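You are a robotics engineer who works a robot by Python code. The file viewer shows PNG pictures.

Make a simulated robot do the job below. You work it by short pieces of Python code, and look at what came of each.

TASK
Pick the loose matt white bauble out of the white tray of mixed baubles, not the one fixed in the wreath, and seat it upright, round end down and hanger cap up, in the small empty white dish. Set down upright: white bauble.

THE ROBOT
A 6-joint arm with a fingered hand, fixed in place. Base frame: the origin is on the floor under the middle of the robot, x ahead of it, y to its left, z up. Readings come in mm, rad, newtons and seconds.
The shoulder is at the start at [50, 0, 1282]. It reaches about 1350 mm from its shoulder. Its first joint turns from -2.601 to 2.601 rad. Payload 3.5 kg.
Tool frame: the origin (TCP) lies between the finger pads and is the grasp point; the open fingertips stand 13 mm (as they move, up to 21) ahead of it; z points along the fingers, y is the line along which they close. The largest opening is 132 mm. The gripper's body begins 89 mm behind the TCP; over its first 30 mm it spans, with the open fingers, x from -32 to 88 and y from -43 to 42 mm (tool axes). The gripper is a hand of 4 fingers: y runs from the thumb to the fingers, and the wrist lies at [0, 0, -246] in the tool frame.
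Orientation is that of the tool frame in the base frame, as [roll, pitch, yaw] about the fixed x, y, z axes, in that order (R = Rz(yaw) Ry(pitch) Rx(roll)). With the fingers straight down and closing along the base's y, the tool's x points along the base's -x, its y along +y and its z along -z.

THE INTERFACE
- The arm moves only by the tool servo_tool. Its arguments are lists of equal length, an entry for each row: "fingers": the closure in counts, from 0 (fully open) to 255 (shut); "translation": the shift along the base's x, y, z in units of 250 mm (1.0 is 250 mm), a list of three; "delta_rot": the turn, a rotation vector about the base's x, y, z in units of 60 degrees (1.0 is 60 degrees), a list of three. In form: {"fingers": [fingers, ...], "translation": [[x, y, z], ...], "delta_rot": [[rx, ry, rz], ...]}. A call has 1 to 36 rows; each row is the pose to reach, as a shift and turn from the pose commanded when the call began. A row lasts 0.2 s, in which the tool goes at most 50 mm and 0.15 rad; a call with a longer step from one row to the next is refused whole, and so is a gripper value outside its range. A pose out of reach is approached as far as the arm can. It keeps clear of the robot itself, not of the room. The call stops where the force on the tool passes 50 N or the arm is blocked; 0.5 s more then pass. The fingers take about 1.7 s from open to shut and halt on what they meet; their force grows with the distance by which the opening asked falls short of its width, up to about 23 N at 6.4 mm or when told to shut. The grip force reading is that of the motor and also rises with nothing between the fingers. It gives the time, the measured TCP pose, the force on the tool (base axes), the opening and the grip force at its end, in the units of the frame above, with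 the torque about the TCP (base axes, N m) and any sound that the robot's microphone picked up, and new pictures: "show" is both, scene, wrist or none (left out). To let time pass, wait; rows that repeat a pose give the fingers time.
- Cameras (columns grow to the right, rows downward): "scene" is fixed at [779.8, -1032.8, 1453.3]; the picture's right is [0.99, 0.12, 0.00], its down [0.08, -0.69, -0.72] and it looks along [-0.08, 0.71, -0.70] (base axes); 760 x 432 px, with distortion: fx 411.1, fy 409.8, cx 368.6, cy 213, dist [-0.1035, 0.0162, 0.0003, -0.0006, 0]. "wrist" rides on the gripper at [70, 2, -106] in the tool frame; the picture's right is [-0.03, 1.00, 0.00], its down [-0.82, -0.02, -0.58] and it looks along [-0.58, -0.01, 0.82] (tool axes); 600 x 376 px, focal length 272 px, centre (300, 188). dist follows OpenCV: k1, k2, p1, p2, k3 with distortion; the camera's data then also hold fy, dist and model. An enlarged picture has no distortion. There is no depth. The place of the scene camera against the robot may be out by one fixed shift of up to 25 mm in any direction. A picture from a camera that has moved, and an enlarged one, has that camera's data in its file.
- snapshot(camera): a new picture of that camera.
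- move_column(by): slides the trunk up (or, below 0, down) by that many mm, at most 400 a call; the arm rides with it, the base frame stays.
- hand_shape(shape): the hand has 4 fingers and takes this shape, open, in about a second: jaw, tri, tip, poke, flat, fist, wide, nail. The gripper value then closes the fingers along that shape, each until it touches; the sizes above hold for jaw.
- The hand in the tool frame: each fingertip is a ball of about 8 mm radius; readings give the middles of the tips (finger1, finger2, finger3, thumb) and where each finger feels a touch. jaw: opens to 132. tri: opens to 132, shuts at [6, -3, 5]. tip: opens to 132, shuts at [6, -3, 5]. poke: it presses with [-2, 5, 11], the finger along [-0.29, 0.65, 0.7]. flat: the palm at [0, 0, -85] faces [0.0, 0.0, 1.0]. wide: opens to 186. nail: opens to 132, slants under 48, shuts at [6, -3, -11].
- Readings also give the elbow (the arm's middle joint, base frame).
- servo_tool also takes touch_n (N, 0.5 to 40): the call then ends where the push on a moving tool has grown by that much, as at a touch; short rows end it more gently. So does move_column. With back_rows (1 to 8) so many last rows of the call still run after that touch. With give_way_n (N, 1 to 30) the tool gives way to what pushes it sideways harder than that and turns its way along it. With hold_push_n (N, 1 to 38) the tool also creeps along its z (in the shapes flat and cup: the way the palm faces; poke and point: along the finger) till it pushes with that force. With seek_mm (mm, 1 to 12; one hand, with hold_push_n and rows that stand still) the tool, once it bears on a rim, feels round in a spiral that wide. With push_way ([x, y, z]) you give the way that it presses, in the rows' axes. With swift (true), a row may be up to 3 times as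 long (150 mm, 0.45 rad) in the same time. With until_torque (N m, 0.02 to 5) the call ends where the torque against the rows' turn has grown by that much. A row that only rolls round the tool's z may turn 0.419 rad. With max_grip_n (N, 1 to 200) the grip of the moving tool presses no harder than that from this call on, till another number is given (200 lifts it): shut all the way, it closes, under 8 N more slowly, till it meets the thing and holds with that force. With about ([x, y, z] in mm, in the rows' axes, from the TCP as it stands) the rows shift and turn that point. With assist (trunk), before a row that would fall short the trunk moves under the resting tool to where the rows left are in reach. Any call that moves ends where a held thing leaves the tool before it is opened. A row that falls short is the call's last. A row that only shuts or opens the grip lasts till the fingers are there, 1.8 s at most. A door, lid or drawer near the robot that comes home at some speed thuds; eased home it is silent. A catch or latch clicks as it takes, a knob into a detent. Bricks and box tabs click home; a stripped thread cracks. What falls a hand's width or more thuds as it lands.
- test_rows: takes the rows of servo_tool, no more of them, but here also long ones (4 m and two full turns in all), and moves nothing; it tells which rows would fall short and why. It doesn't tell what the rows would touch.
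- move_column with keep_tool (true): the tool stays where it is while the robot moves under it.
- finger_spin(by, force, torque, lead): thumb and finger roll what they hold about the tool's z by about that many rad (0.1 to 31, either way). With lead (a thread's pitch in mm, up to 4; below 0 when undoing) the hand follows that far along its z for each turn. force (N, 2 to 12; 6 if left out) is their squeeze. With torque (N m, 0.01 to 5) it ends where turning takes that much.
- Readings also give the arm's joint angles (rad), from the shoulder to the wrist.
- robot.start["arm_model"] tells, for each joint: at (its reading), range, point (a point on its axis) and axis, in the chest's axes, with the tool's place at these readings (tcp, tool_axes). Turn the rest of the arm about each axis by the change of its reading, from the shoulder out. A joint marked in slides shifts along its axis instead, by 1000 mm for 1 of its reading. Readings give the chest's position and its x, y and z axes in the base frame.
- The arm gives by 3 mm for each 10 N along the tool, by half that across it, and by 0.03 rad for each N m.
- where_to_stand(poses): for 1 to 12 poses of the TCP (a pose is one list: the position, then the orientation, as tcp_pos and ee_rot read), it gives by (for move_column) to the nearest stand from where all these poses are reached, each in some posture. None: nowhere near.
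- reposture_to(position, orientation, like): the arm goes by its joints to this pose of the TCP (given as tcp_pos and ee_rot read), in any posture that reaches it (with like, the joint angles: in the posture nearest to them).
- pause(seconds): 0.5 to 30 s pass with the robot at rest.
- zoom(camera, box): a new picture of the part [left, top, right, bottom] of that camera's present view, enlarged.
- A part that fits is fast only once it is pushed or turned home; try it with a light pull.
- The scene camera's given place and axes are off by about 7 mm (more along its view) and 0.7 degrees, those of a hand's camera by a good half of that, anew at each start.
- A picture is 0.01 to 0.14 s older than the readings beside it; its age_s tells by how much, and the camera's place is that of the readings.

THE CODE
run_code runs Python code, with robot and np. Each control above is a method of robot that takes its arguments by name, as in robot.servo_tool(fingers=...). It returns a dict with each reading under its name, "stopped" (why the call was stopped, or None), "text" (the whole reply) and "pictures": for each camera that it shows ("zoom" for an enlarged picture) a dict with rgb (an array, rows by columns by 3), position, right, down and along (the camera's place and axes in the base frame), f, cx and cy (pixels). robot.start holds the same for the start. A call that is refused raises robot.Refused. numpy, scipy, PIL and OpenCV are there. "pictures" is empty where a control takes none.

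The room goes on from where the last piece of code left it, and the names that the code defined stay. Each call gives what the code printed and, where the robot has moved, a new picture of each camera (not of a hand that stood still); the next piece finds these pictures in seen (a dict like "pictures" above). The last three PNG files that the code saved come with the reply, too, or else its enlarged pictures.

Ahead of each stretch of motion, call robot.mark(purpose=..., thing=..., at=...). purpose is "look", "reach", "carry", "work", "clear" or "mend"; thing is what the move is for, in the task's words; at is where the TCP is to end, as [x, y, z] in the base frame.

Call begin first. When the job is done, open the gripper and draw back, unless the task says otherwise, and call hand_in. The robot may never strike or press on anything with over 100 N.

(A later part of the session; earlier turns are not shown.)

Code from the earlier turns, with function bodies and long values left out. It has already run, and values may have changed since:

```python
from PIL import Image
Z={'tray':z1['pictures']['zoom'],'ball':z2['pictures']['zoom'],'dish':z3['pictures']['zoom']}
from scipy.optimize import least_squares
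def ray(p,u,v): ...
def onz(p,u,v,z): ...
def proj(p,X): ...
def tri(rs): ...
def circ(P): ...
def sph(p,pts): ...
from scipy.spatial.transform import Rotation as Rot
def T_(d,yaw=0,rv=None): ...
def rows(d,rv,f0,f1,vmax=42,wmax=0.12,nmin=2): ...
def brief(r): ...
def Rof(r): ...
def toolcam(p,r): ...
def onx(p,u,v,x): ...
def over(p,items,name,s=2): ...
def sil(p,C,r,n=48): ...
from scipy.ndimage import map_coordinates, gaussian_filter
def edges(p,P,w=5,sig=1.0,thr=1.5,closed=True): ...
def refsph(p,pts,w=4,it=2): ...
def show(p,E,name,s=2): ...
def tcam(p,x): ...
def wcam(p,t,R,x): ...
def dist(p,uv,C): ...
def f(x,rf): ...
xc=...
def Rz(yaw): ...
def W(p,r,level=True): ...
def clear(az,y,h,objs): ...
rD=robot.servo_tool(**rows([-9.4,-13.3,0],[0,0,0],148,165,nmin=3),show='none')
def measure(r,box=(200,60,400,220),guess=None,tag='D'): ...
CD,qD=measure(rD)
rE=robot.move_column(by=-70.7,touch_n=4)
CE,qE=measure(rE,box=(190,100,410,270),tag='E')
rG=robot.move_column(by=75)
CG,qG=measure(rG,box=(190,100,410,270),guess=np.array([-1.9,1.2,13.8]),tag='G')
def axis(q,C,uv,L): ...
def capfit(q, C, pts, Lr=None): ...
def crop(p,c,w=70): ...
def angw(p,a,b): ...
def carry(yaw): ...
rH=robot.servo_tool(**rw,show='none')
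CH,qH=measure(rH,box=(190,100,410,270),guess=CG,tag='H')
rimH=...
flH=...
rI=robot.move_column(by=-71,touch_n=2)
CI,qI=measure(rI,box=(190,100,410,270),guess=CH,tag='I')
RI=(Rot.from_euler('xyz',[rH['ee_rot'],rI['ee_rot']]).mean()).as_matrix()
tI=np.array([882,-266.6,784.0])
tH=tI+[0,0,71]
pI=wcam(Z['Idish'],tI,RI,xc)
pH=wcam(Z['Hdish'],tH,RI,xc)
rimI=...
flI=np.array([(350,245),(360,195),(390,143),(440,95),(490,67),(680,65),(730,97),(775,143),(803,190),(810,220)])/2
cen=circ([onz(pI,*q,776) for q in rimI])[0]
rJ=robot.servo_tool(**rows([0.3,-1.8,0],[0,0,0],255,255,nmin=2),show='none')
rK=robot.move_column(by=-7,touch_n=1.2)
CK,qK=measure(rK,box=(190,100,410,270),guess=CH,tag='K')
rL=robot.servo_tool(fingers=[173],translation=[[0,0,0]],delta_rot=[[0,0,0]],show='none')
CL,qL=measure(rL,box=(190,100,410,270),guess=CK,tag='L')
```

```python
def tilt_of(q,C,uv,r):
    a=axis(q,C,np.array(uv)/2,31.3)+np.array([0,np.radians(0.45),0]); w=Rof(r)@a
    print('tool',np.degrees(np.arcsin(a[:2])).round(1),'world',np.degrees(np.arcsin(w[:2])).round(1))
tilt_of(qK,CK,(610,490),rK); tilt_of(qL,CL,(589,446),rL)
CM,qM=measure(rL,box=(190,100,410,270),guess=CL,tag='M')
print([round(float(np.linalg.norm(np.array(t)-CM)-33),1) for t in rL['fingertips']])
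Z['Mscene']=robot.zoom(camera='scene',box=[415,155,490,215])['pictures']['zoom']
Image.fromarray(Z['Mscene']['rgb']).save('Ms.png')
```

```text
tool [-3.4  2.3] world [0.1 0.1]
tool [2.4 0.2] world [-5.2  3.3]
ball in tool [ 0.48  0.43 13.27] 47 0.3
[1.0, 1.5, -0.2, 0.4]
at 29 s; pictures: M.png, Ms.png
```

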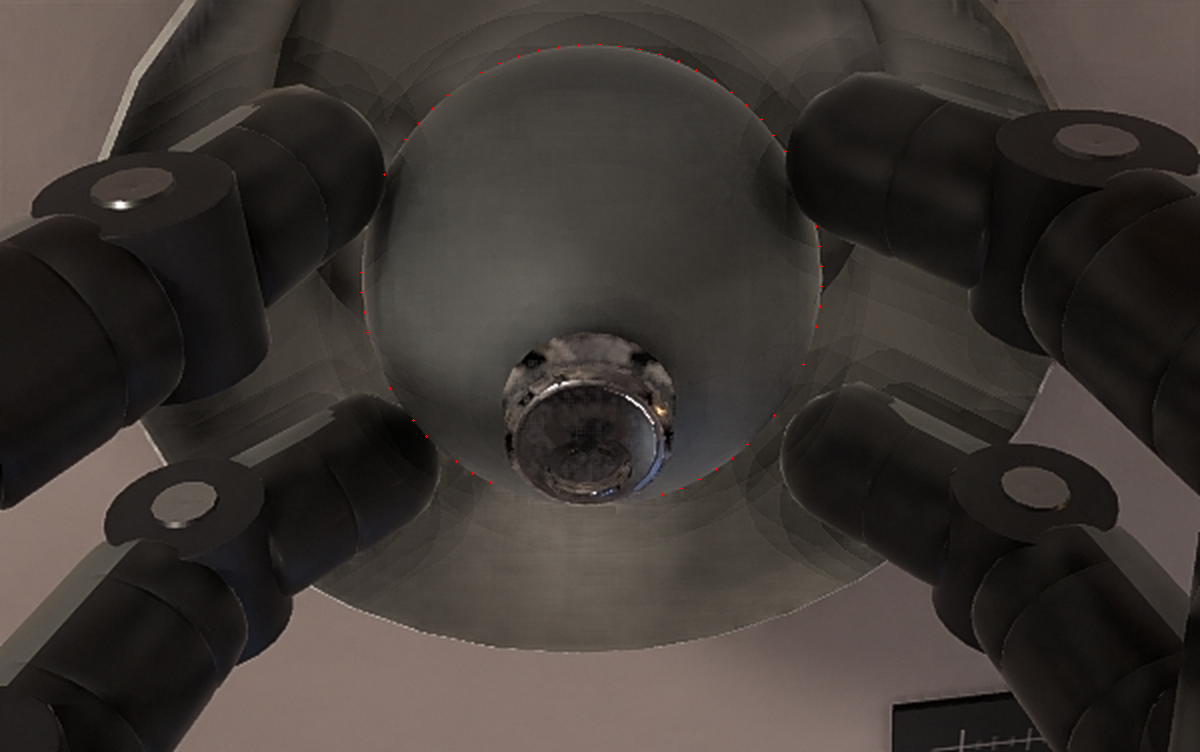

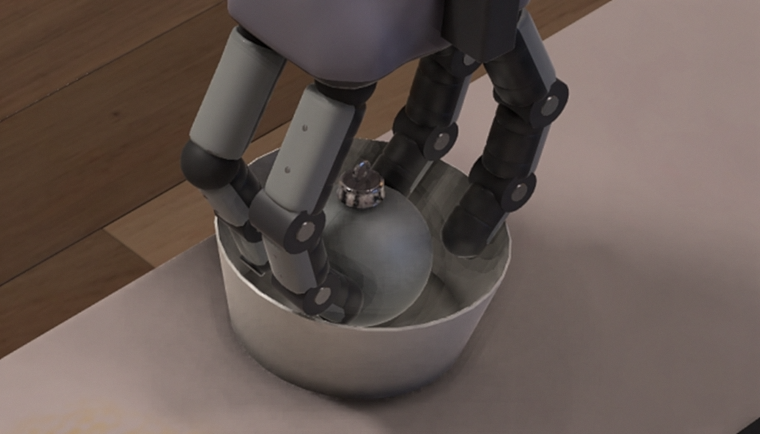

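```python
rN=robot.pause(seconds=2); print(rN['text'])
CN,qN=measure(rN,box=(190,100,410,270),guess=CM,tag='N')
Z['Nscene']=robot.zoom(camera='scene',box=[415,155,490,215])['pictures']['zoom']
Image.fromarray(Z['Nscene']['rgb']).save('Ns.png')
```

```text
time_s: 30.9
tcp_pos: [883.5, -267.4, 780.0]
ee_rot: [3.103, 0.06, 2.248]
force: [-0.9, 0.9, 8.8]
mean force: [-0.21, 0.1, 7.05]
ft_torque: [-0.04, -0.05, 0.03]
grip_width: 41.3
finger_force: 0.1
shape: jaw
fingertips: [[17.7, 28.6, 3.6], [-17.8, 29.8, 5.0], [-17.8, -27.3, 4.9], [17.7, -27.0, 5.0]]
touch: [[21.2, 42.7, -0.6], [-21.1, 41.1, 3.4], [-19.5, -39.9, 0.3], -]
joint angles: [0.311, 0.0, 0.187, 0.19, -0.002, -1.499, -0.991]
elbow: [769.8, -230.6, 1026.2]
trunk travel left (down, up): [-691.0, 279.0]
chest position: [0.0, -0.1, 1025.3]
chest axes: [[1.0, 0.0, 0.0007], [0.0, 1.0, -0.0002], [-0.0007, 0.0002, 1.0]]
ball in tool [ 1.04  0.7  13.38] 52 0.17
at 31 s; pictures: scene, wrist, N.png, Ns.png
```

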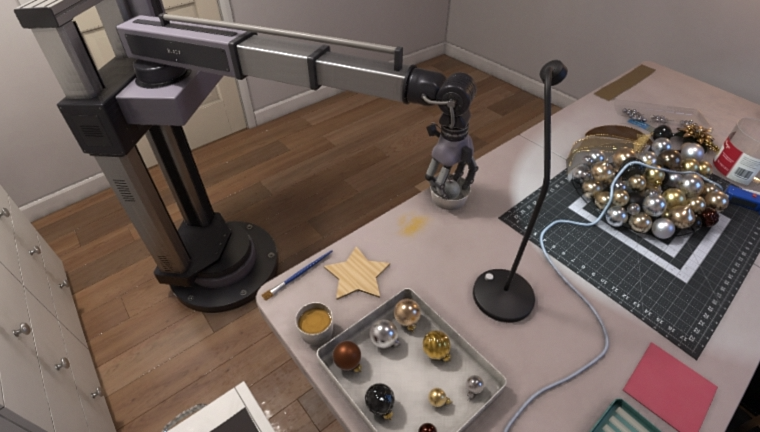

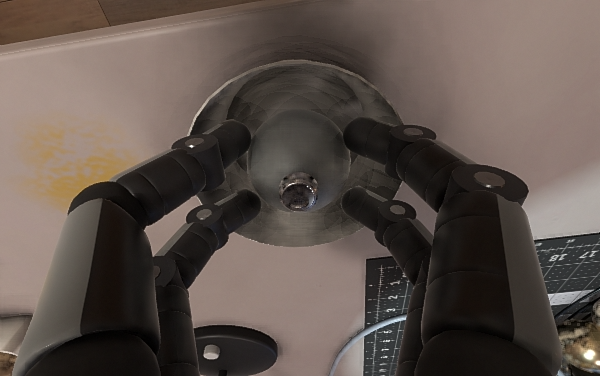

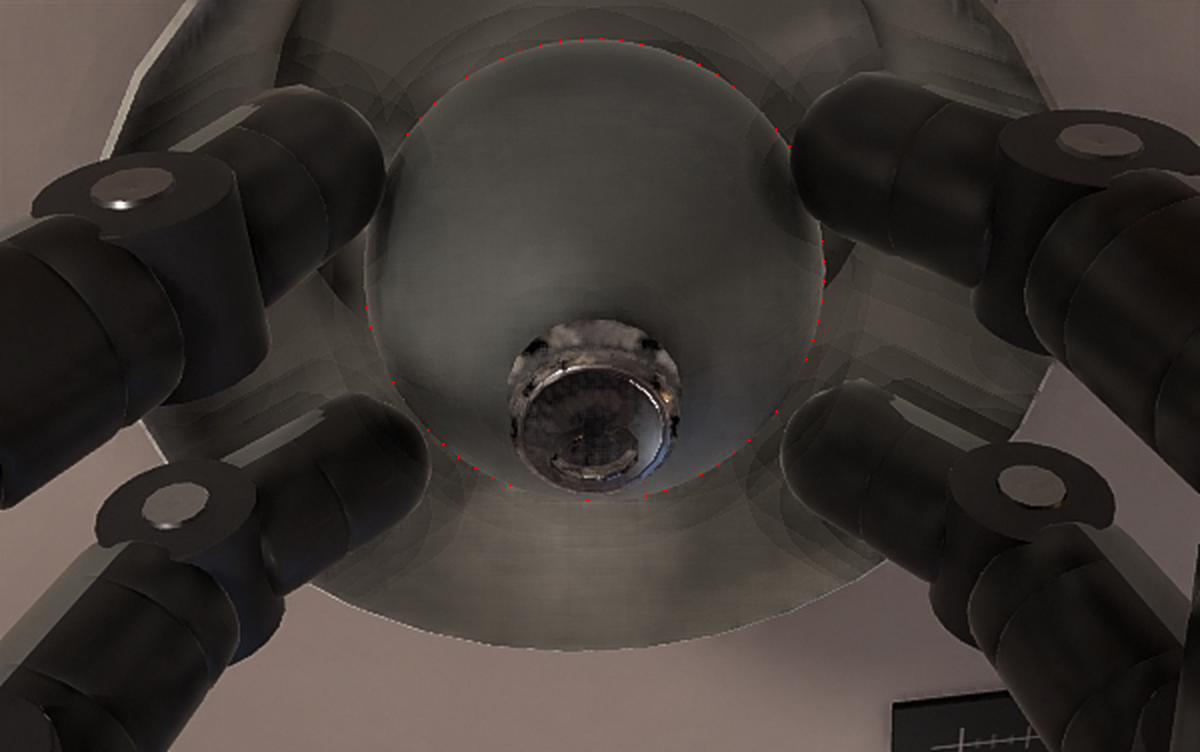

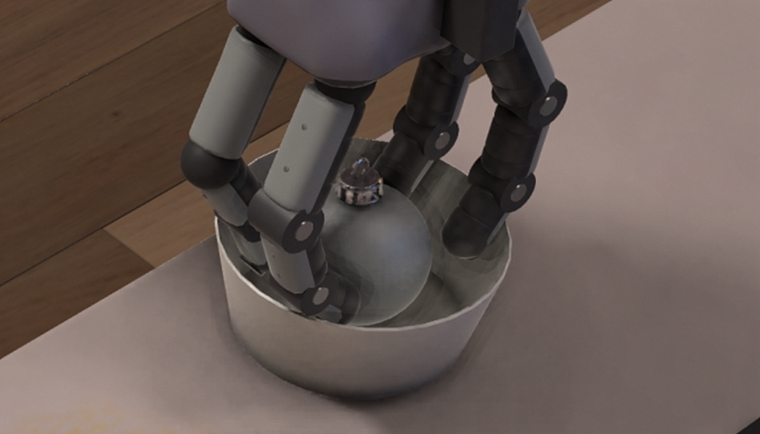

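```python
tilt_of(qN,CN,(595,427),rN)
def tipfit(q,guess,Cb,sy):
    c=np.array(guess,float)
    for it in range(3):
        P=sil(q,c,8,120); uv=proj(q,P); u0=proj(q,c)[0]; ang=np.degrees(np.arctan2(-(uv-u0)[:,1],-sy*(uv-u0)[:,0]))
        E=edges(q,P,w=5 if it==0 else 3,thr=2); an=np.degrees(np.arctan2(-(E-u0)[:,1],-sy*(E-u0)[:,0])); E=E[(an>-55)&(an<65)]
        s=least_squares(lambda v:[dist(q,e,np.r_[guess[0],v])-8 for e in E],c[1:],loss='soft_l1',f_scale=0.1); c=np.r_[guess[0],s.x]
    return c,E,np.std(s.fun)
for nm,q,C,r in (('E',qE,CE,rE),('K',qK,CK,rK),('L',qL,CL,rL),('M',qM,CM,rL),('N',qN,CN,rN)):
    out=[];EE=[]
    for (sx,sy),t in zip(((1,1),(-1,1),(-1,-1),(1,-1)),r['fingertips']):
        c,E,sd=tipfit(q,[18*sx,t[1],5],C,sy); EE+=list(E); out.append((c.round(1).tolist(),round(float(np.linalg.norm(c-C)-33),2),round(float(sd),2)))
    print(nm,C.round(2),out)
show(Z['N'],EE,'o1.png')
Z['N1']=robot.zoom(camera='wrist',box=[225,115,285,165])['pictures']['zoom'];Z['N2']=robot.zoom(camera='wrist',box=[315,110,375,160])['pictures']['zoom']
Image.fromarray(np.clip(np.hstack([Z['N1']['rgb'],Z['N2']['rgb']])*2.0,0,255).astype(np.uint8)).save('o2.png')
```

```text
tool [4.4 0.9] world [-5.9  5.3]
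E [-0.34 -0.51 13.76] [([18.0, 30.8, 4.9], 4.38, 0.14), ([-18.0, 31.0, 4.5], 4.28, 0.08), ([-18.0, -30.8, 4.4], 3.29, 0.07), ([18.0, -30.7, 4.9], 3.44, 0.06)]
K [-1.73  1.12 13.1 ] [([18.0, 25.0, 4.4], -0.86, 0.21), ([-18.0, 25.3, 5.2], -2.77, 0.16), ([-18.0, -23.1, 5.0], -2.68, 0.14), ([18.0, -22.8, 4.9], -0.93, 0.18)]
L [ 0.29  0.51 13.08] [([18.0, 27.9, 3.8], 0.93, 0.17), ([-18.0, 29.2, 6.1], 1.69, 0.36), ([-18.0, -25.7, 3.1], 0.48, 0.21), ([18.0, -27.3, 4.7], 1.0, 0.13)]
M [ 0.48  0.43 13.27] [([18.0, 27.9, 3.8], 0.95, 0.15), ([-18.0, 29.3, 5.9], 2.07, 0.28), ([-18.0, -26.0, 3.6], 0.63, 0.19), ([18.0, -27.3, 4.8], 0.92, 0.12)]
N [ 1.04  0.7  13.38] [([18.0, 28.4, 4.0], 0.8, 0.15), ([-18.0, 29.8, 4.2], 2.94, 0.18), ([-18.0, -27.0, 4.2], 1.83, 0.13), ([18.0, -27.3, 4.7], 0.89, 0.12)]
at 31 s; pictures: o1.png, o2.png
```

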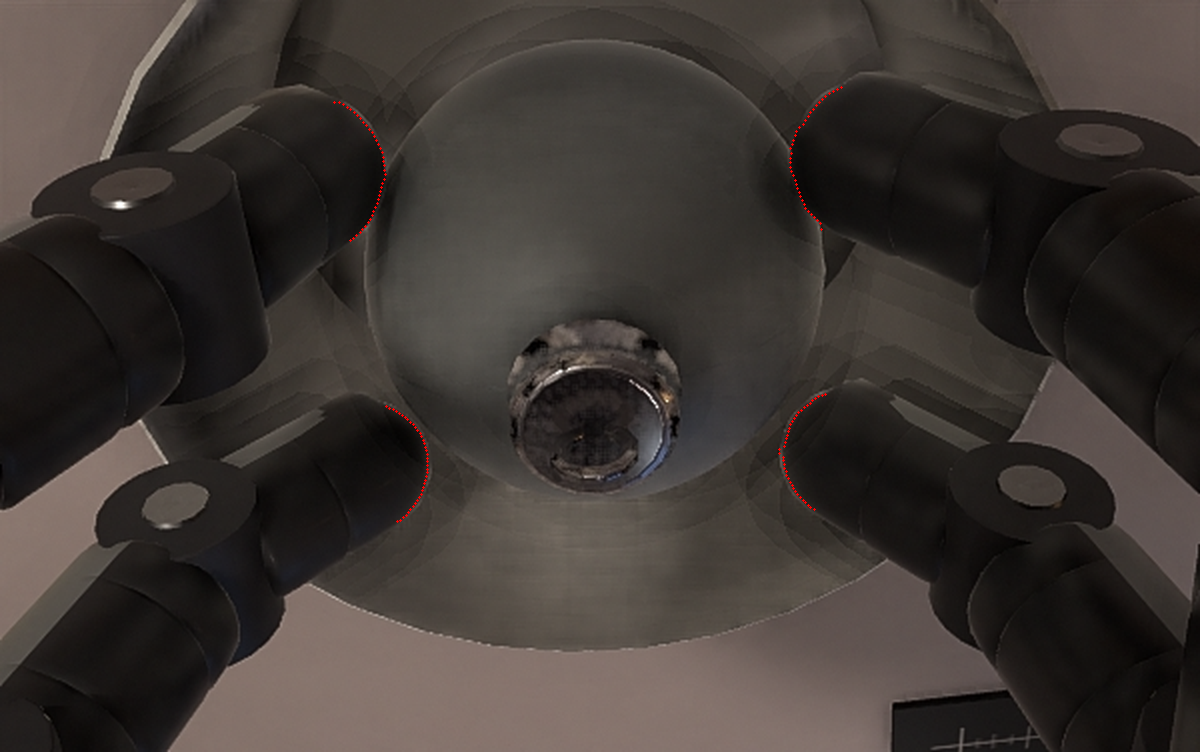

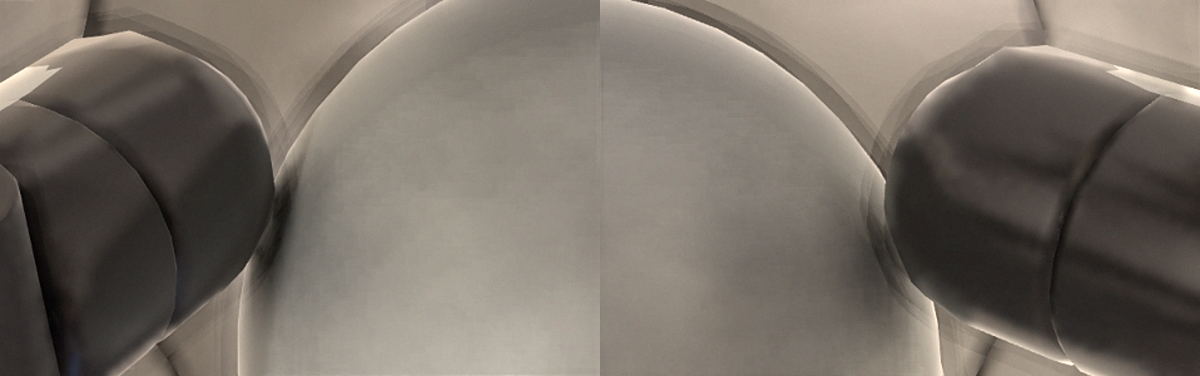

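```python
def capc(q,C,p):
    # cap top centre by template: fit the cap's outline (two circles on the axis) to the picture's edges
    g=gaussian_filter(p['rgb'].astype(float).mean(2),0.8); gy,gx=np.gradient(g); G=np.hypot(gx,gy); G=np.minimum(G,6)
    def ring(a,h,r,t):
        u=np.cross([0,1,0],a); u/=np.linalg.norm(u); v=np.cross(a,u)
        return C+h*a+r*(np.outer(np.cos(t),u)+np.outer(np.sin(t),v))
    return G,ring
def state(r,guess,tag):
    C,q=measure(r,box=(190,100,410,270),guess=guess,tag=tag); out=[]
    for (sx,sy),t in zip(((1,1),(-1,1),(-1,-1),(1,-1)),r['fingertips']):
        c,E,sd=tipfit(q,[18*sx,t[1],5],C,sy); out.append((c[1:].round(1).tolist(),round(float(np.linalg.norm(c-C)-33-0.9*sx),2)))
    print('tips y,z and gap',out)
    Z[tag+'s']=robot.zoom(camera='scene',box=[415,155,490,215])['pictures']['zoom']; Image.fromarray(Z[tag+'s']['rgb']).save(tag+'s.png')
    return C,q
robot.mark(purpose='mend',thing='white bauble',at=[884,-268,779.5])
rO=robot.servo_tool(fingers=[180],translation=[[0.8/250,0,0]],delta_rot=[[0,0,0]],show='none'); print(rO['text'])
CO,qO=state(rO,np.array([-1.3,0.6,13.2]),'O')
```

```text
time_s: 31.9
tcp_pos: [884.3, -269.2, 780.6]
ee_rot: [3.104, 0.06, 2.25]
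force: [0.2, 0.3, 1.2]
ft_torque: [0.02, 0.0, 0.0]
grip_width: 35.6
finger_force: 1.6
shape: jaw
fingertips: [[17.8, 25.0, 4.4], [-17.9, 26.0, 4.6], [-18.1, -24.2, 5.0], [19.3, -22.8, 4.1]]
touch: [[15.2, 19.8, 6.4], [-14.8, 19.8, 5.6], [-15.7, -18.9, 6.8], [14.4, -17.9, 6.0]]
joint angles: [0.312, 0.0, 0.188, 0.192, 0.0, -1.501, -0.991]
elbow: [772.9, -236.4, 1025.8]
joints allow a turn about the tool's z of: [4.014, -1.92]
trunk travel left (down, up): [-691.0, 279.0]
chest position: [-0.1, -0.7, 1025.9]
chest axes: [[1.0, 0.0, 0.0002], [0.0, 1.0, -0.0001], [-0.0002, 0.0001, 1.0]]
ball in tool [-1.43  0.84 13.76] 47 0.27
tips y,z and gap [([25.2, 4.2], -1.3), ([25.7, 5.0], -0.98), ([-23.8, 4.2], -0.92), ([-23.2, 3.6], -1.36)]
at 32 s; pictures: scene, wrist, O.png, Os.png
```

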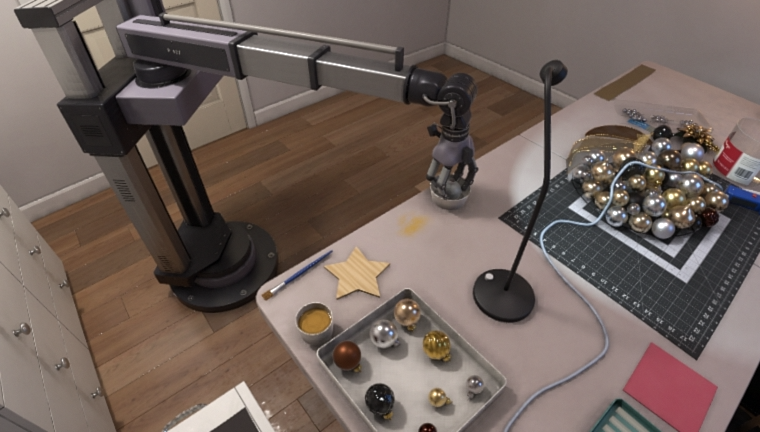

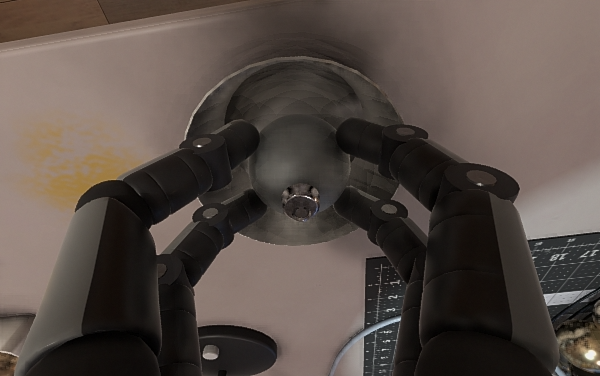

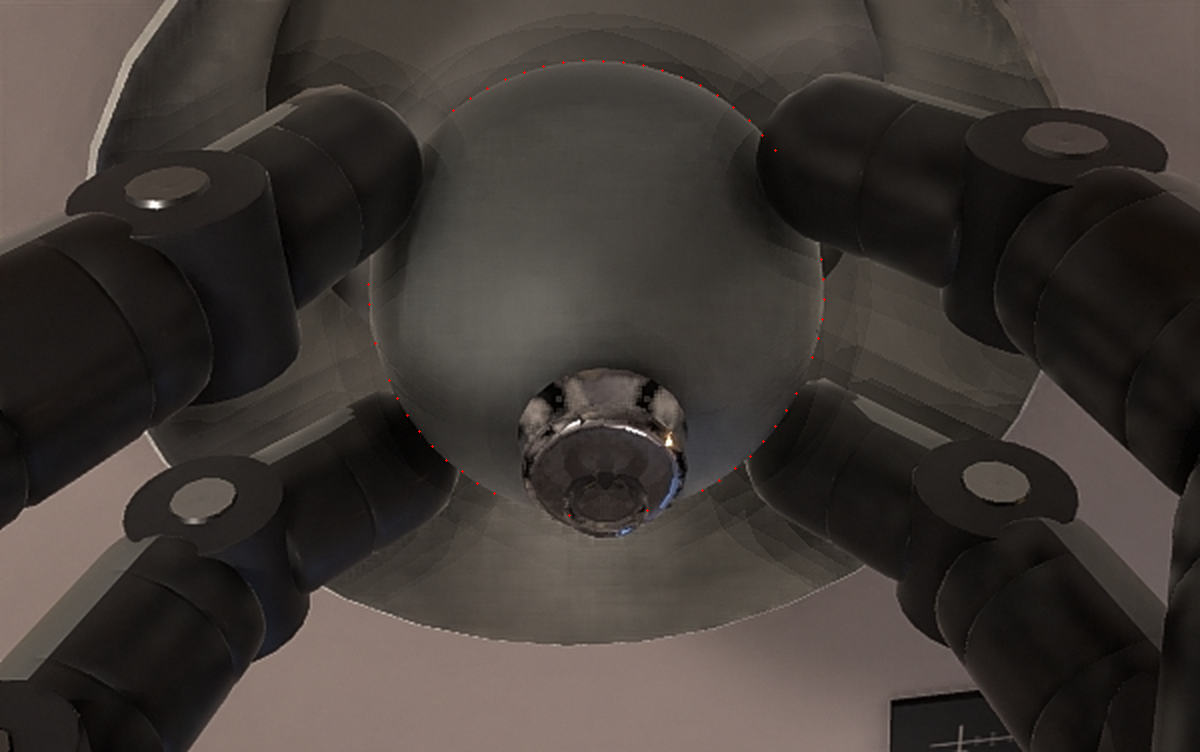

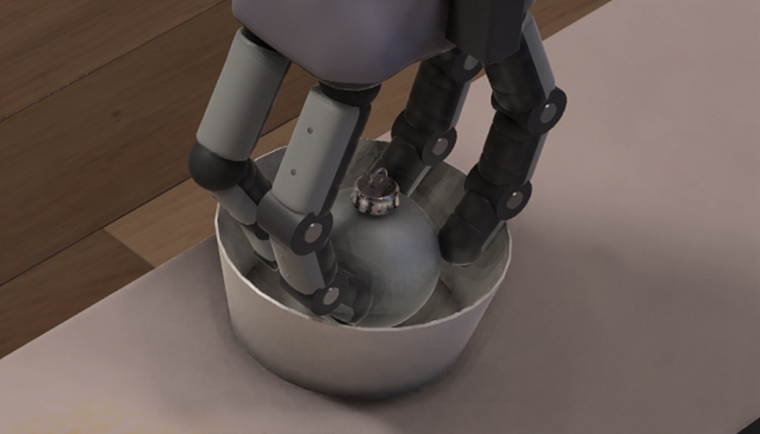

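```python
def ring(C,a,h,r,t):
    u=np.cross([0,1,0],a); u/=np.linalg.norm(u); v=np.cross(a,u)
    return C+h*a+r*(np.outer(np.cos(t),u)+np.outer(np.sin(t),v))
def avec(tx,ty):
    a=np.array([np.sin(np.radians(tx)),np.sin(np.radians(ty)),0.]); a[2]=-np.sqrt(1-a@a); return a
def captilt(q,C,g,name=None):
    # the arc where the cap meets the ball, on the side facing the camera
    tt=np.linspace(0,2*np.pi,90,endpoint=False); g=np.array(g,float)
    for w in (5,3):
        P=ring(C,avec(*g),23.9,7.3,tt); E=edges(q,P,w=w,sig=0.8,thr=2.0); u0=proj(q,C+23.9*avec(*g))[0]
        E=E[E[:,1]<u0[1]+2]
        A=np.array([axis(q,C,e,25.0) for e in E])
        s=least_squares(lambda v:np.degrees(np.arccos(A@avec(*v)))-RC,g,loss='cauchy',f_scale=0.4); g=s.x
    if name: show(q,E,name)
    return g,np.median(np.abs(s.fun)),least_squares(lambda v:np.degrees(np.arccos(A@avec(*v[:2])))-v[2],np.r_[g,RC],loss='cauchy',f_scale=0.4).x
RC=16.6
for nm,q,C,g,r in (('D',qD,CD,(0,0),rD),('E',qE,CE,(0,0),rE),('G',qG,CG,(-3.4,2),rG),('H',qH,CH,(-3.5,2),rH),('K',qK,CK,(-3.4,2.3),rK),('N',qN,CN,(4.4,0.9),rN),('O',qO,CO,(-2.5,1.7),rO)):
    t,m,fr3=captilt(q,C,g,'o1.png' if nm=='O' else None); up=Rof(r).T@[0,0,1]
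    print(nm,t.round(2),round(m,2),fr3.round(2),'up in tool',np.degrees(np.arcsin(up[:2])).round(2),'lean',(t-np.degrees(np.arcsin(up[:2]))).round(2))
tilt_of(qO,CO,(604,479),rO)
```

```text
D [0.52 0.22] 0.36 [-2.03 -0.42 18.92] up in tool [ 0.06 -0.09] lean [0.46 0.31]
E [-0.54 -0.61] 0.37 [-2.58 -0.39 18.43] up in tool [ 0.06 -0.21] lean [-0.59 -0.4 ]
G [-3.51  1.89] 0.44 [-4.99  1.9  17.74] up in tool [ 0.06 -0.21] lean [-3.57  2.09]
H [-4.05  2.12] 0.3 [-5.82  2.19 18.2 ] up in tool [-3.38  2.15] lean [-0.67 -0.03]
K [-3.82  1.93] 0.28 [-5.54  2.1  18.18] up in tool [-3.44  2.15] lean [-0.38 -0.22]
N [ 4.06 -0.17] 0.3 [ 1.58  0.3  18.77] up in tool [-3.44  2.21] lean [ 7.5  -2.37]
O [-2.34  1.03] 0.34 [-4.03  1.39 18.12] up in tool [-3.44  2.15] lean [ 1.1  -1.12]
tool [-2.5  1.8] world [-0.9  0.6]
at 32 s; pictures: o1.png
```

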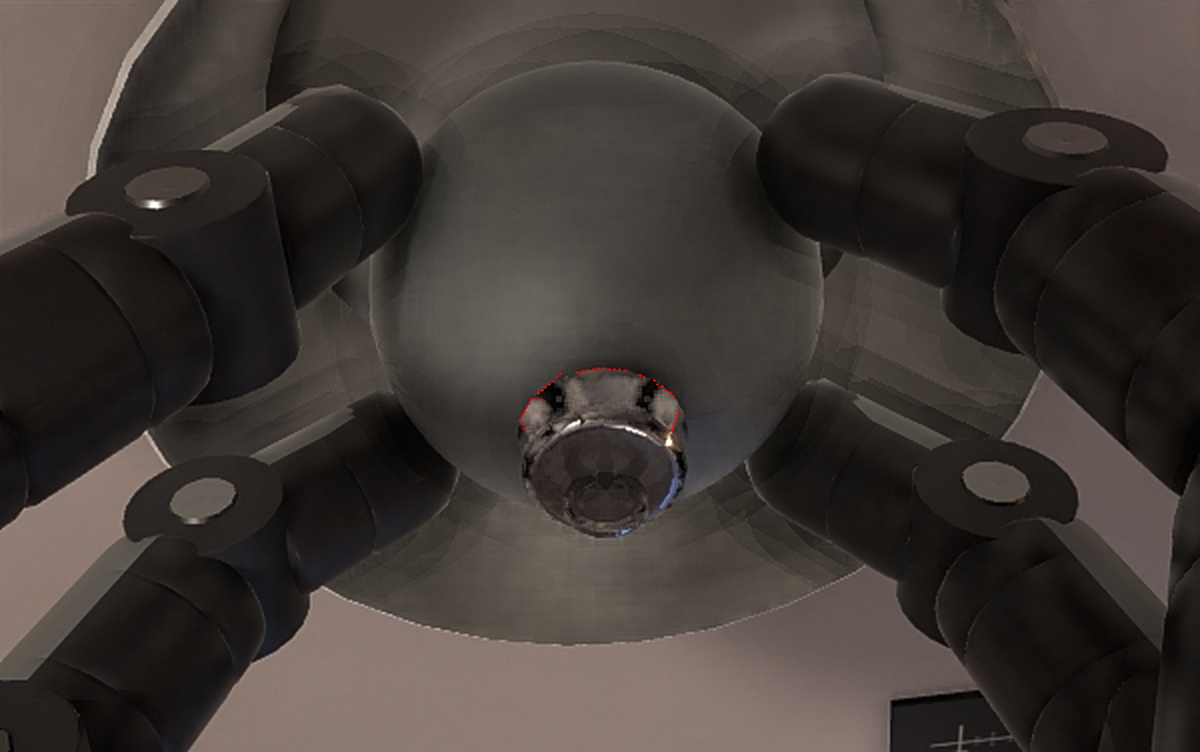

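```python
def lean(q,C,r,g):
    t,m,_=captilt(q,C,g); t,m,_=captilt(q,C,t); up=np.degrees(np.arcsin((Rof(r).T@[0,0,1])[:2])); l=t-up-np.array([-0.4,-0.4]); print('cap',t.round(2),'lean (tool x,y)',l.round(2),round(m,2)); return t
rP=robot.pause(seconds=2); print(rP['text'])
CP,qP=state(rP,CO,'P'); tP=lean(qP,CP,rP,(-2.3,1))
```

```text
time_s: 33.9
tcp_pos: [884.4, -269.0, 780.7]
ee_rot: [3.104, 0.06, 2.25]
force: [0.4, 0.4, 3.4]
mean force: [0.3, 0.34, 1.65]
ft_torque: [0.01, 0.01, -0.01]
grip_width: 36.9
finger_force: 0.1
shape: jaw
fingertips: [[18.1, 27.4, 5.4], [-18.1, 27.7, 4.6], [-17.4, -26.1, 5.1], [18.6, -27.0, 6.3]]
touch: [[21.0, 40.7, 1.9], [-20.9, 39.3, 3.1], [-20.3, -40.8, -0.4], -]
joint angles: [0.311, 0.0, 0.188, 0.192, 0.0, -1.501, -0.991]
elbow: [772.9, -236.4, 1025.8]
trunk travel left (down, up): [-691.0, 279.0]
chest position: [-0.1, -0.7, 1025.9]
chest axes: [[1.0, 0.0, 0.0002], [0.0, 1.0, -0.0001], [-0.0002, 0.0001, 1.0]]
ball in tool [-1.37  0.27 13.79] 49 0.25
tips y,z and gap [([26.6, 5.0], -0.07), ([27.3, 4.4], 1.02), ([-26.3, 4.7], 0.53), ([-27.2, 5.4], 0.78)]
cap [-1.84  1.01] lean (tool x,y) [ 2.   -0.74] 0.26
at 34 s; pictures: scene, wrist, P.png, Ps.png
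```

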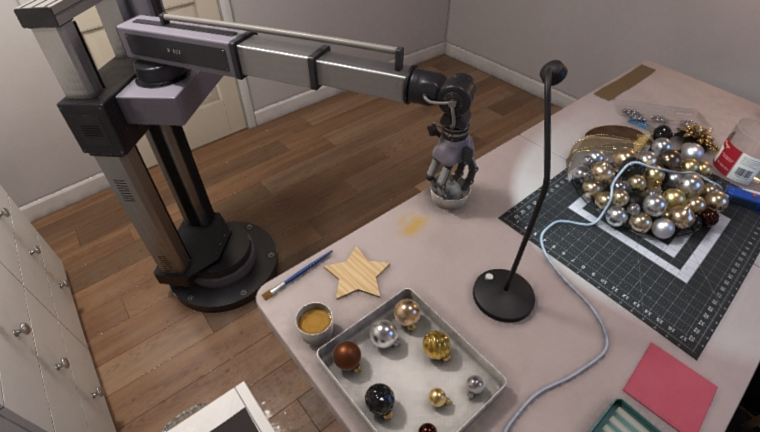

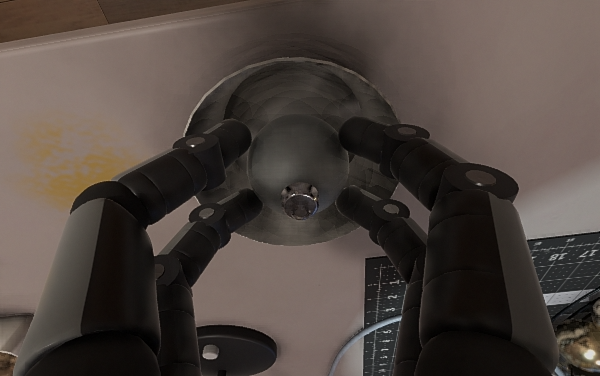

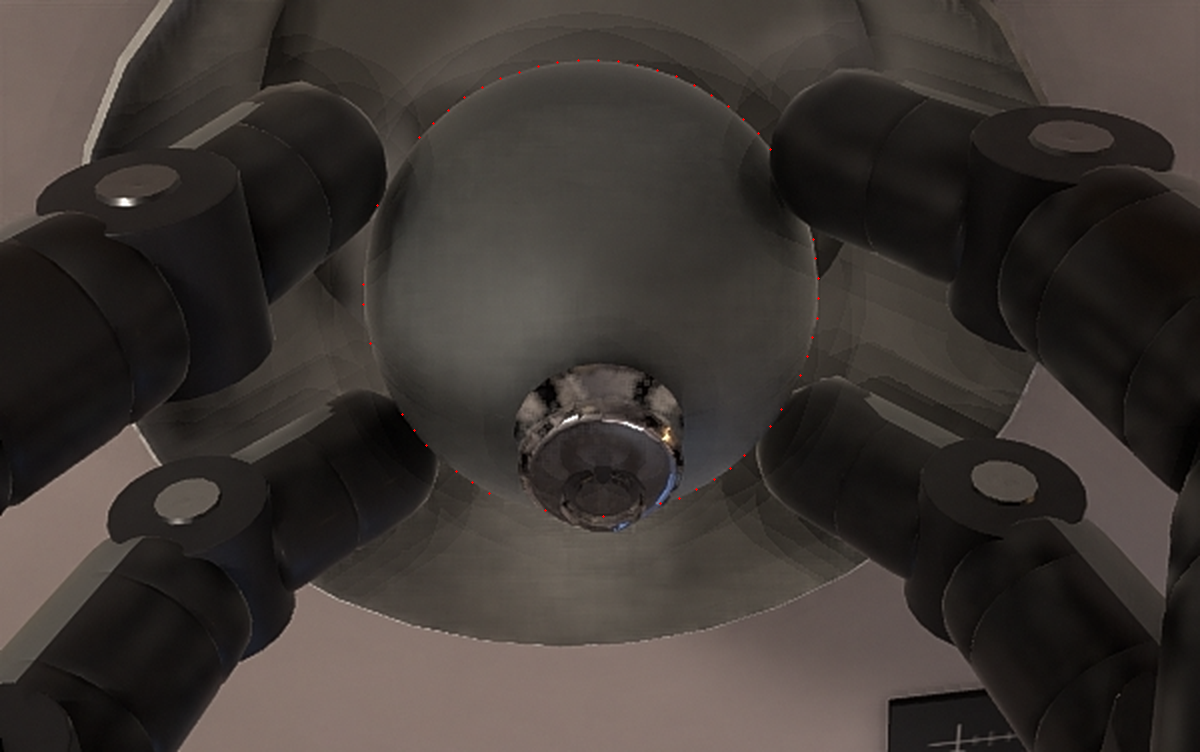

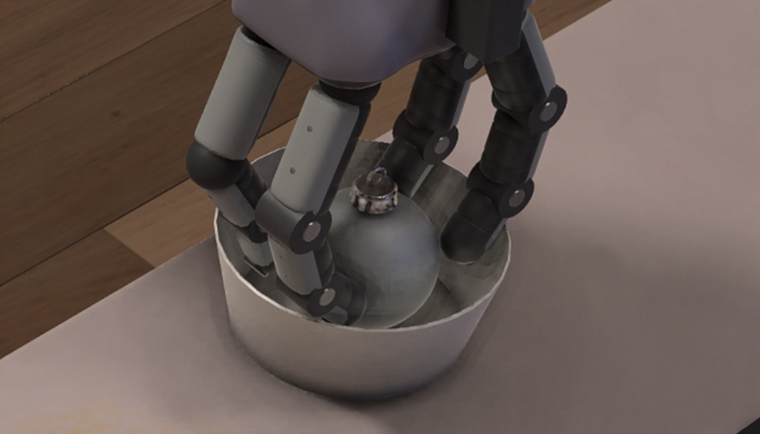

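```python
rQ=robot.pause(seconds=2); print(rQ['text'])
CQ,qQ=state(rQ,CP,'Q'); tQ=lean(qQ,CQ,rQ,tP)
```

```text
time_s: 35.9
tcp_pos: [884.2, -269.0, 780.9]
ee_rot: [3.105, 0.062, 2.249]
force: [0.3, -0.2, 5.8]
mean force: [0.53, 0.35, 3.9]
ft_torque: [-0.03, 0.03, 0.01]
grip_width: 37.8
finger_force: 0.0
shape: jaw
fingertips: [[18.1, 27.4, 5.4], [-18.3, 27.9, 5.9], [-18.4, -26.9, 6.1], [18.6, -27.0, 6.3]]
touch: [[21.3, 41.6, 1.1], [-21.4, 39.1, 3.0], [-20.0, -40.6, -0.1], -]
joint angles: [0.311, 0.0, 0.188, 0.192, -0.003, -1.501, -0.991]
elbow: [773.3, -231.4, 1028.4]
trunk travel left (down, up): [-691.0, 279.0]
chest position: [-0.3, -0.6, 1025.9]
chest axes: [[1.0, 0.0, 0.0005], [0.0, 1.0, -0.0002], [-0.0005, 0.0002, 1.0]]
ball in tool [-0.39 -0.23 13.88] 48 0.24
tips y,z and gap [([26.9, 5.0], 0.03), ([27.9, 4.3], 2.42), ([-27.3, 4.8], 1.46), ([-27.3, 5.5], -0.12)]
cap [ 1.13 -0.13] lean (tool x,y) [ 5.08 -1.82] 0.31
at 36 s; pictures: scene, wrist, Q.png, Qs.png
```

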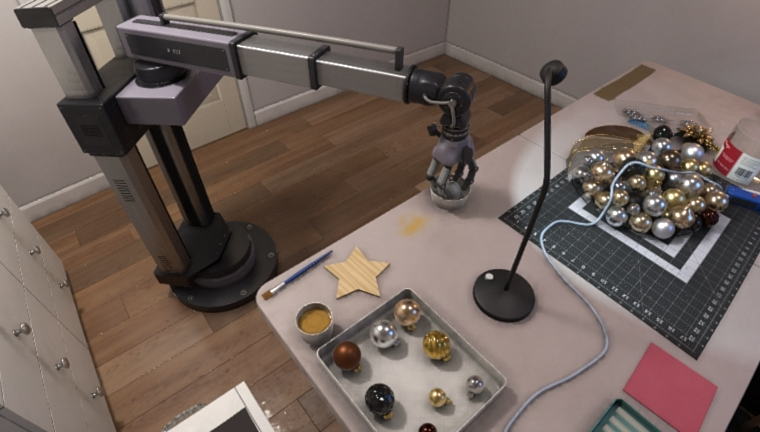

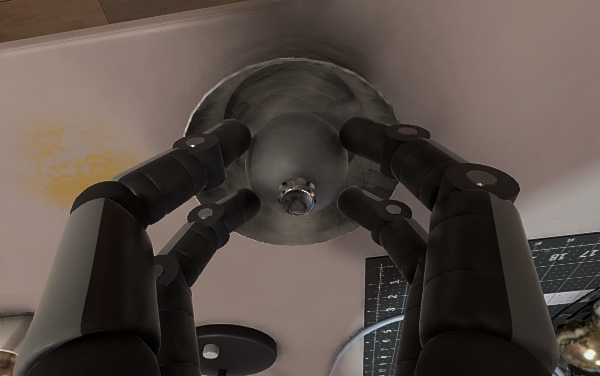

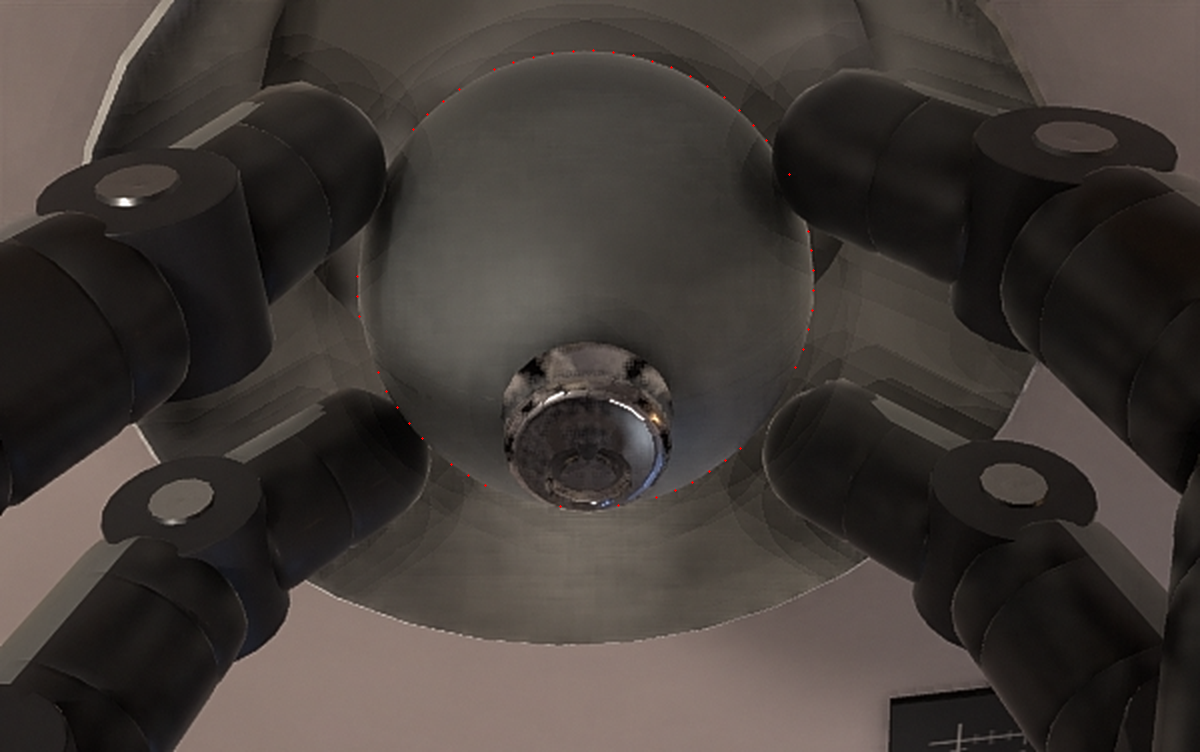

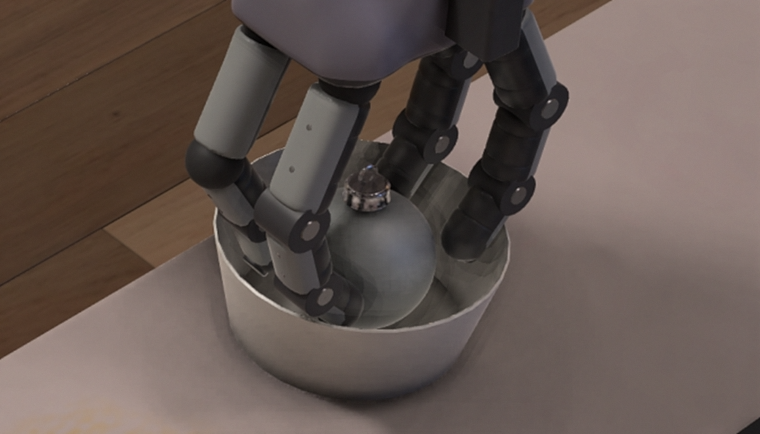

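```python
EX=np.array([np.cos(2.25),np.sin(2.25),0]); EY=np.array([np.sin(2.25),-np.cos(2.25),0])
def nudge(dx,dy,f,n=1):
    d=(dx*EX+dy*EY)/250
    return robot.servo_tool(fingers=[f]*n,translation=[list(d*(k+1)/n) for k in range(n)],delta_rot=[[0,0,0]]*n,show='none')
def short(r): print({k:r.get(k) for k in ('stopped','time_s','tcp_pos','ee_rot','force','grip_width','finger_force','touch')})
robot.mark(purpose='mend',thing='white bauble',at=[885,-269,784])
r1=robot.move_column(by=3.5); short(r1)
C1,q1=state(r1,CQ+[2,0,3.5],'R1'); t1=lean(q1,C1,r1,(6,0))
r2=nudge(-0.6,0.5,186); short(r2)
C2,q2=state(r2,np.array([-1.4,0.6,17]),'R2'); t2=lean(q2,C2,r2,(-3,1.5))
```

```text
{'stopped': 'the held thing left the tool; the commanded pose is now the measured one', 'time_s': 36.5, 'tcp_pos': [883.8, -269.1, 780.8], 'ee_rot': [3.105, 0.062, 2.249], 'force': [0.9, -0.1, 11.0], 'grip_width': 37.8, 'finger_force': 0.0, 'touch': [[21.8, 41.0, 1.4], [-21.3, 40.1, 2.5], [-20.2, -41.3, 1.1], None]}
ball in tool [ 1.86 -0.42 16.55] 43 1.54
tips y,z and gap [([27.2, 5.1], 0.06), ([28.4, 4.9], 4.77), ([-26.9, 4.2], 3.18), ([-27.3, 5.4], -0.64)]
cap [5.5  1.81] lean (tool x,y) [9.45 0.11] 0.25
{'stopped': None, 'time_s': 37.5, 'tcp_pos': [884.7, -269.7, 780.8], 'ee_rot': [3.103, 0.058, 2.248], 'force': [0.4, 0.5, 2.0], 'grip_width': 32.5, 'finger_force': 1.7, 'touch': [[14.6, 19.3, 6.8], [-15.1, 19.7, 6.7], [-14.7, -19.3, 6.1], [14.7, -19.0, 6.9]]}
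ball in tool [-1.78 -0.07 14.07] 47 0.32
tips y,z and gap [([23.8, 5.0], -1.59), ([25.4, 3.5], -0.11), ([-24.2, 6.0], -1.9), ([-23.2, 3.8], -1.76)]
cap [-0.97  2.55] lean (tool x,y) [2.75 0.74] 0.27
at 38 s; pictures: scene, wrist, R1s.png, R2.png, R2s.png
```

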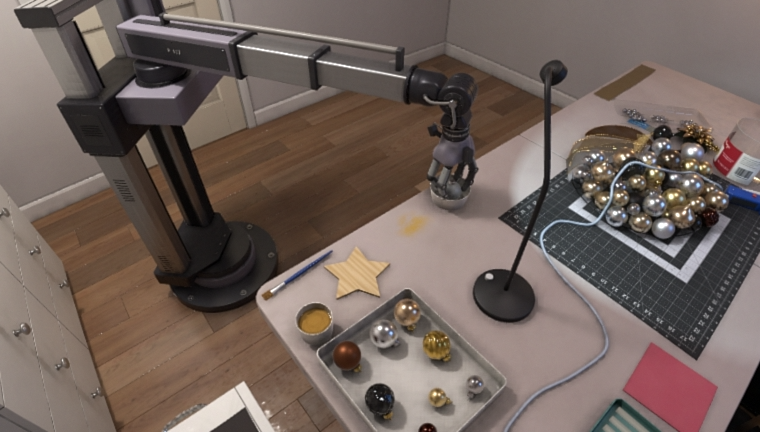

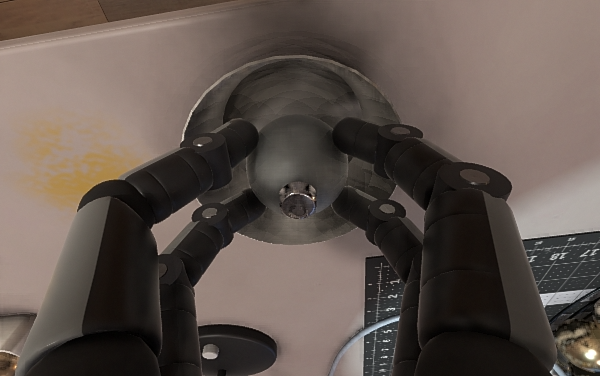

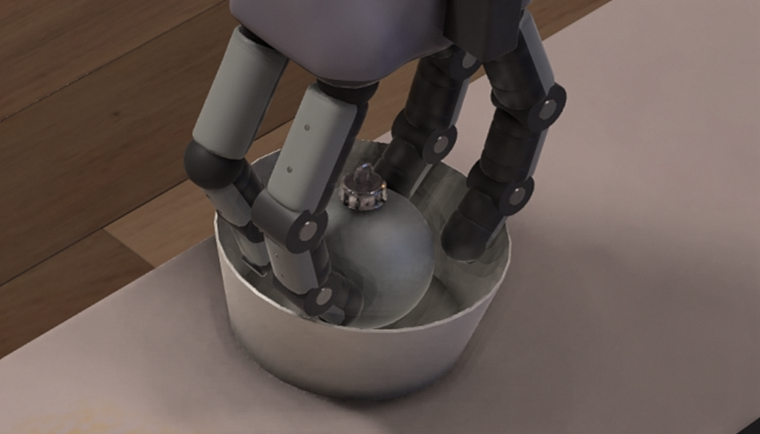

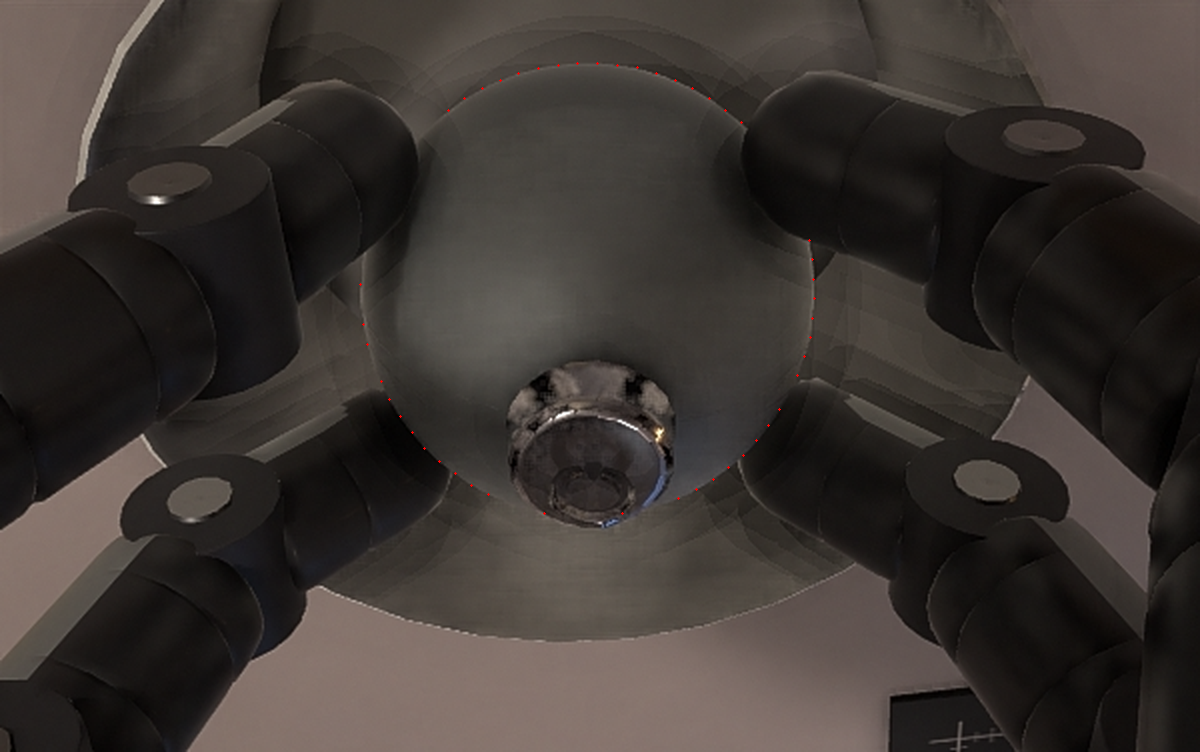

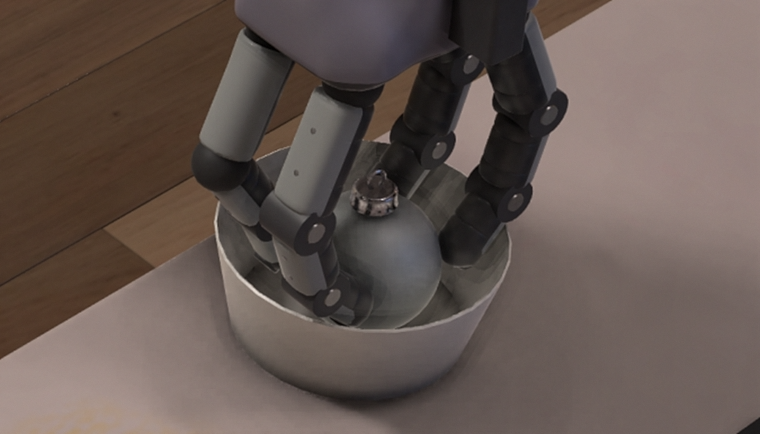

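```python
def findball(q,guess):
    # coarse search on edge strength, then refine
    g=gaussian_filter(q['rgb'].astype(float).mean(2),1.0); gy,gx=np.gradient(g); best=None
    for dx in np.arange(-6,6.1,.33):
        for dy in np.arange(-3,3.1,.33):
            C=guess+[dx,dy,0]; uv=proj(q,sil(q,C,25,72)); n=uv-uv.mean(0); n/=np.linalg.norm(n,axis=1)[:,None]
            v=np.abs(map_coordinates(gx,[uv[:,1]-.5,uv[:,0]-.5],order=1)*n[:,0]+map_coordinates(gy,[uv[:,1]-.5,uv[:,0]-.5],order=1)*n[:,1])
            s=np.minimum(v,2.5).mean()
            if best is None or s>best[0]: best=(s,C)
    return best[1]
def look(r,guess,tag,tips=True,scene=True):
    p=robot.zoom(camera='wrist',box=[190,100,410,270])['pictures']['zoom']; Z[tag]=p; q=tcam(p,xc)
    C=findball(q,np.array(guess,float))
    for w in (4,2.5):
        E=edges(q,sil(q,C,25,180),w=w,thr=1.0); D=np.array([ray(q,*e)[1] for e in E]); o=q['position']
        s=least_squares(lambda c:np.linalg.norm(np.cross(c-o,D),axis=1)-25,C,loss='cauchy',f_scale=0.08); C=s.x
    # cap: coarse search then fit
    g=gaussian_filter(p['rgb'].astype(float).mean(2),1.0); gy,gx=np.gradient(g); best=None; tt=np.linspace(-1.2,1.2,25)+np.pi
    for tx in np.arange(-14,24,.7):
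        for ty in np.arange(-10,12,.7):
            a=avec(tx,ty); uv=proj(q,ring(C,a,23.95,7.15,tt)); n=uv-proj(q,C+23.95*a); n/=np.linalg.norm(n,axis=1)[:,None]
            v=np.abs(map_coordinates(gx,[uv[:,1]-.5,uv[:,0]-.5],order=1)*n[:,0]+map_coordinates(gy,[uv[:,1]-.5,uv[:,0]-.5],order=1)*n[:,1])
            out=proj(q,ring(C,a,23.4,8.8,tt)); sm=np.hypot(map_coordinates(gx,[out[:,1]-.5,out[:,0]-.5],order=1),map_coordinates(gy,[out[:,1]-.5,out[:,0]-.5],order=1))
            sc=np.minimum(v,5).mean()-np.minimum(sm,5).mean()
            if best is None or sc>best[0]: best=(sc,(tx,ty))
    print(tag,'t',r['time_s'],'ball',C.round(2),end=' '); t=lean(q,C,r,best[1])
    if tips:
        out=[]
        for (sx,sy),f in zip(((1,1),(-1,1),(-1,-1),(1,-1)),r['fingertips']):
            c,E,sd=tipfit(q,[18*sx,f[1],5],C,sy); out.append((c[1:].round(1).tolist(),round(float(np.linalg.norm(c-C)-33-0.9*sx),2)))
        print('   tips y,z and gap',out)
    over(q,[(sil(q,C,25),'red'),(ring(C,avec(*t),23.95,7.15,tt),'lime')],tag+'.png')
    if scene:
        Z[tag+'s']=robot.zoom(camera='scene',box=[415,155,490,215])['pictures']['zoom']; Image.fromarray(Z[tag+'s']['rgb']).save(tag+'s.png')
    return C,t,q
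C,t,q=look(r2,C2,'R2b',scene=False)
robot.mark(purpose='mend',thing='white bauble',at=[885,-270,784.5])
r3=nudge(-0.6,0,180); short(r3)
C,t,q=look(r3,C,'R3',scene=False)
r4=robot.move_column(by=4); short(r4)
C,t,q=look(r4,C+[1,0,(r4['tcp_pos'][2]-r3['tcp_pos'][2])],'R4')
```

```text
R2b t 37.5 ball [-1.74 -0.06 13.98] cap [-0.58  2.09] lean (tool x,y) [3.14 0.28] 0.43
   tips y,z and gap [([23.8, 5.0], -1.64), ([25.3, 3.7], -0.24), ([-24.2, 5.9], -1.87), ([-23.2, 3.8], -1.8)]
{'stopped': None, 'time_s': 38.8, 'tcp_pos': [884.6, -269.5, 780.7], 'ee_rot': [3.103, 0.06, 2.25], 'force': [-0.1, 0.7, 0.9], 'grip_width': 38.0, 'finger_force': 0.1, 'touch': [None, [-20.6, 38.7, 2.5], [-20.0, -41.8, -0.1], None]}
R3 t 38.8 ball [-0.45 -0.53 13.84] cap [3.61 0.93] lean (tool x,y) [ 7.45 -0.88] 0.29
   tips y,z and gap [([26.5, 4.8], 0.06), ([27.4, 4.4], 2.23), ([-26.3, 4.6], 0.45), ([-25.6, 2.0], -0.6)]
{'stopped': None, 'time_s': 39.6, 'tcp_pos': [885.0, -269.0, 784.6], 'ee_rot': [3.103, 0.06, 2.25], 'force': [-0.4, -0.3, 0.0], 'grip_width': 39.0, 'finger_force': 0.1, 'touch': None}
R4 t 39.6 ball [ 1.92 -0.37 17.72] cap [11.75  0.68] lean (tool x,y) [15.59 -1.13] 0.34
   tips y,z and gap [([26.6, 5.4], -0.12), ([29.3, 4.4], 6.05), ([-29.1, 5.2], 5.05), ([-27.4, 6.2], -0.38)]
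at 40 s; pictures: scene, wrist, R3.png, R4.png, R4s.png
```

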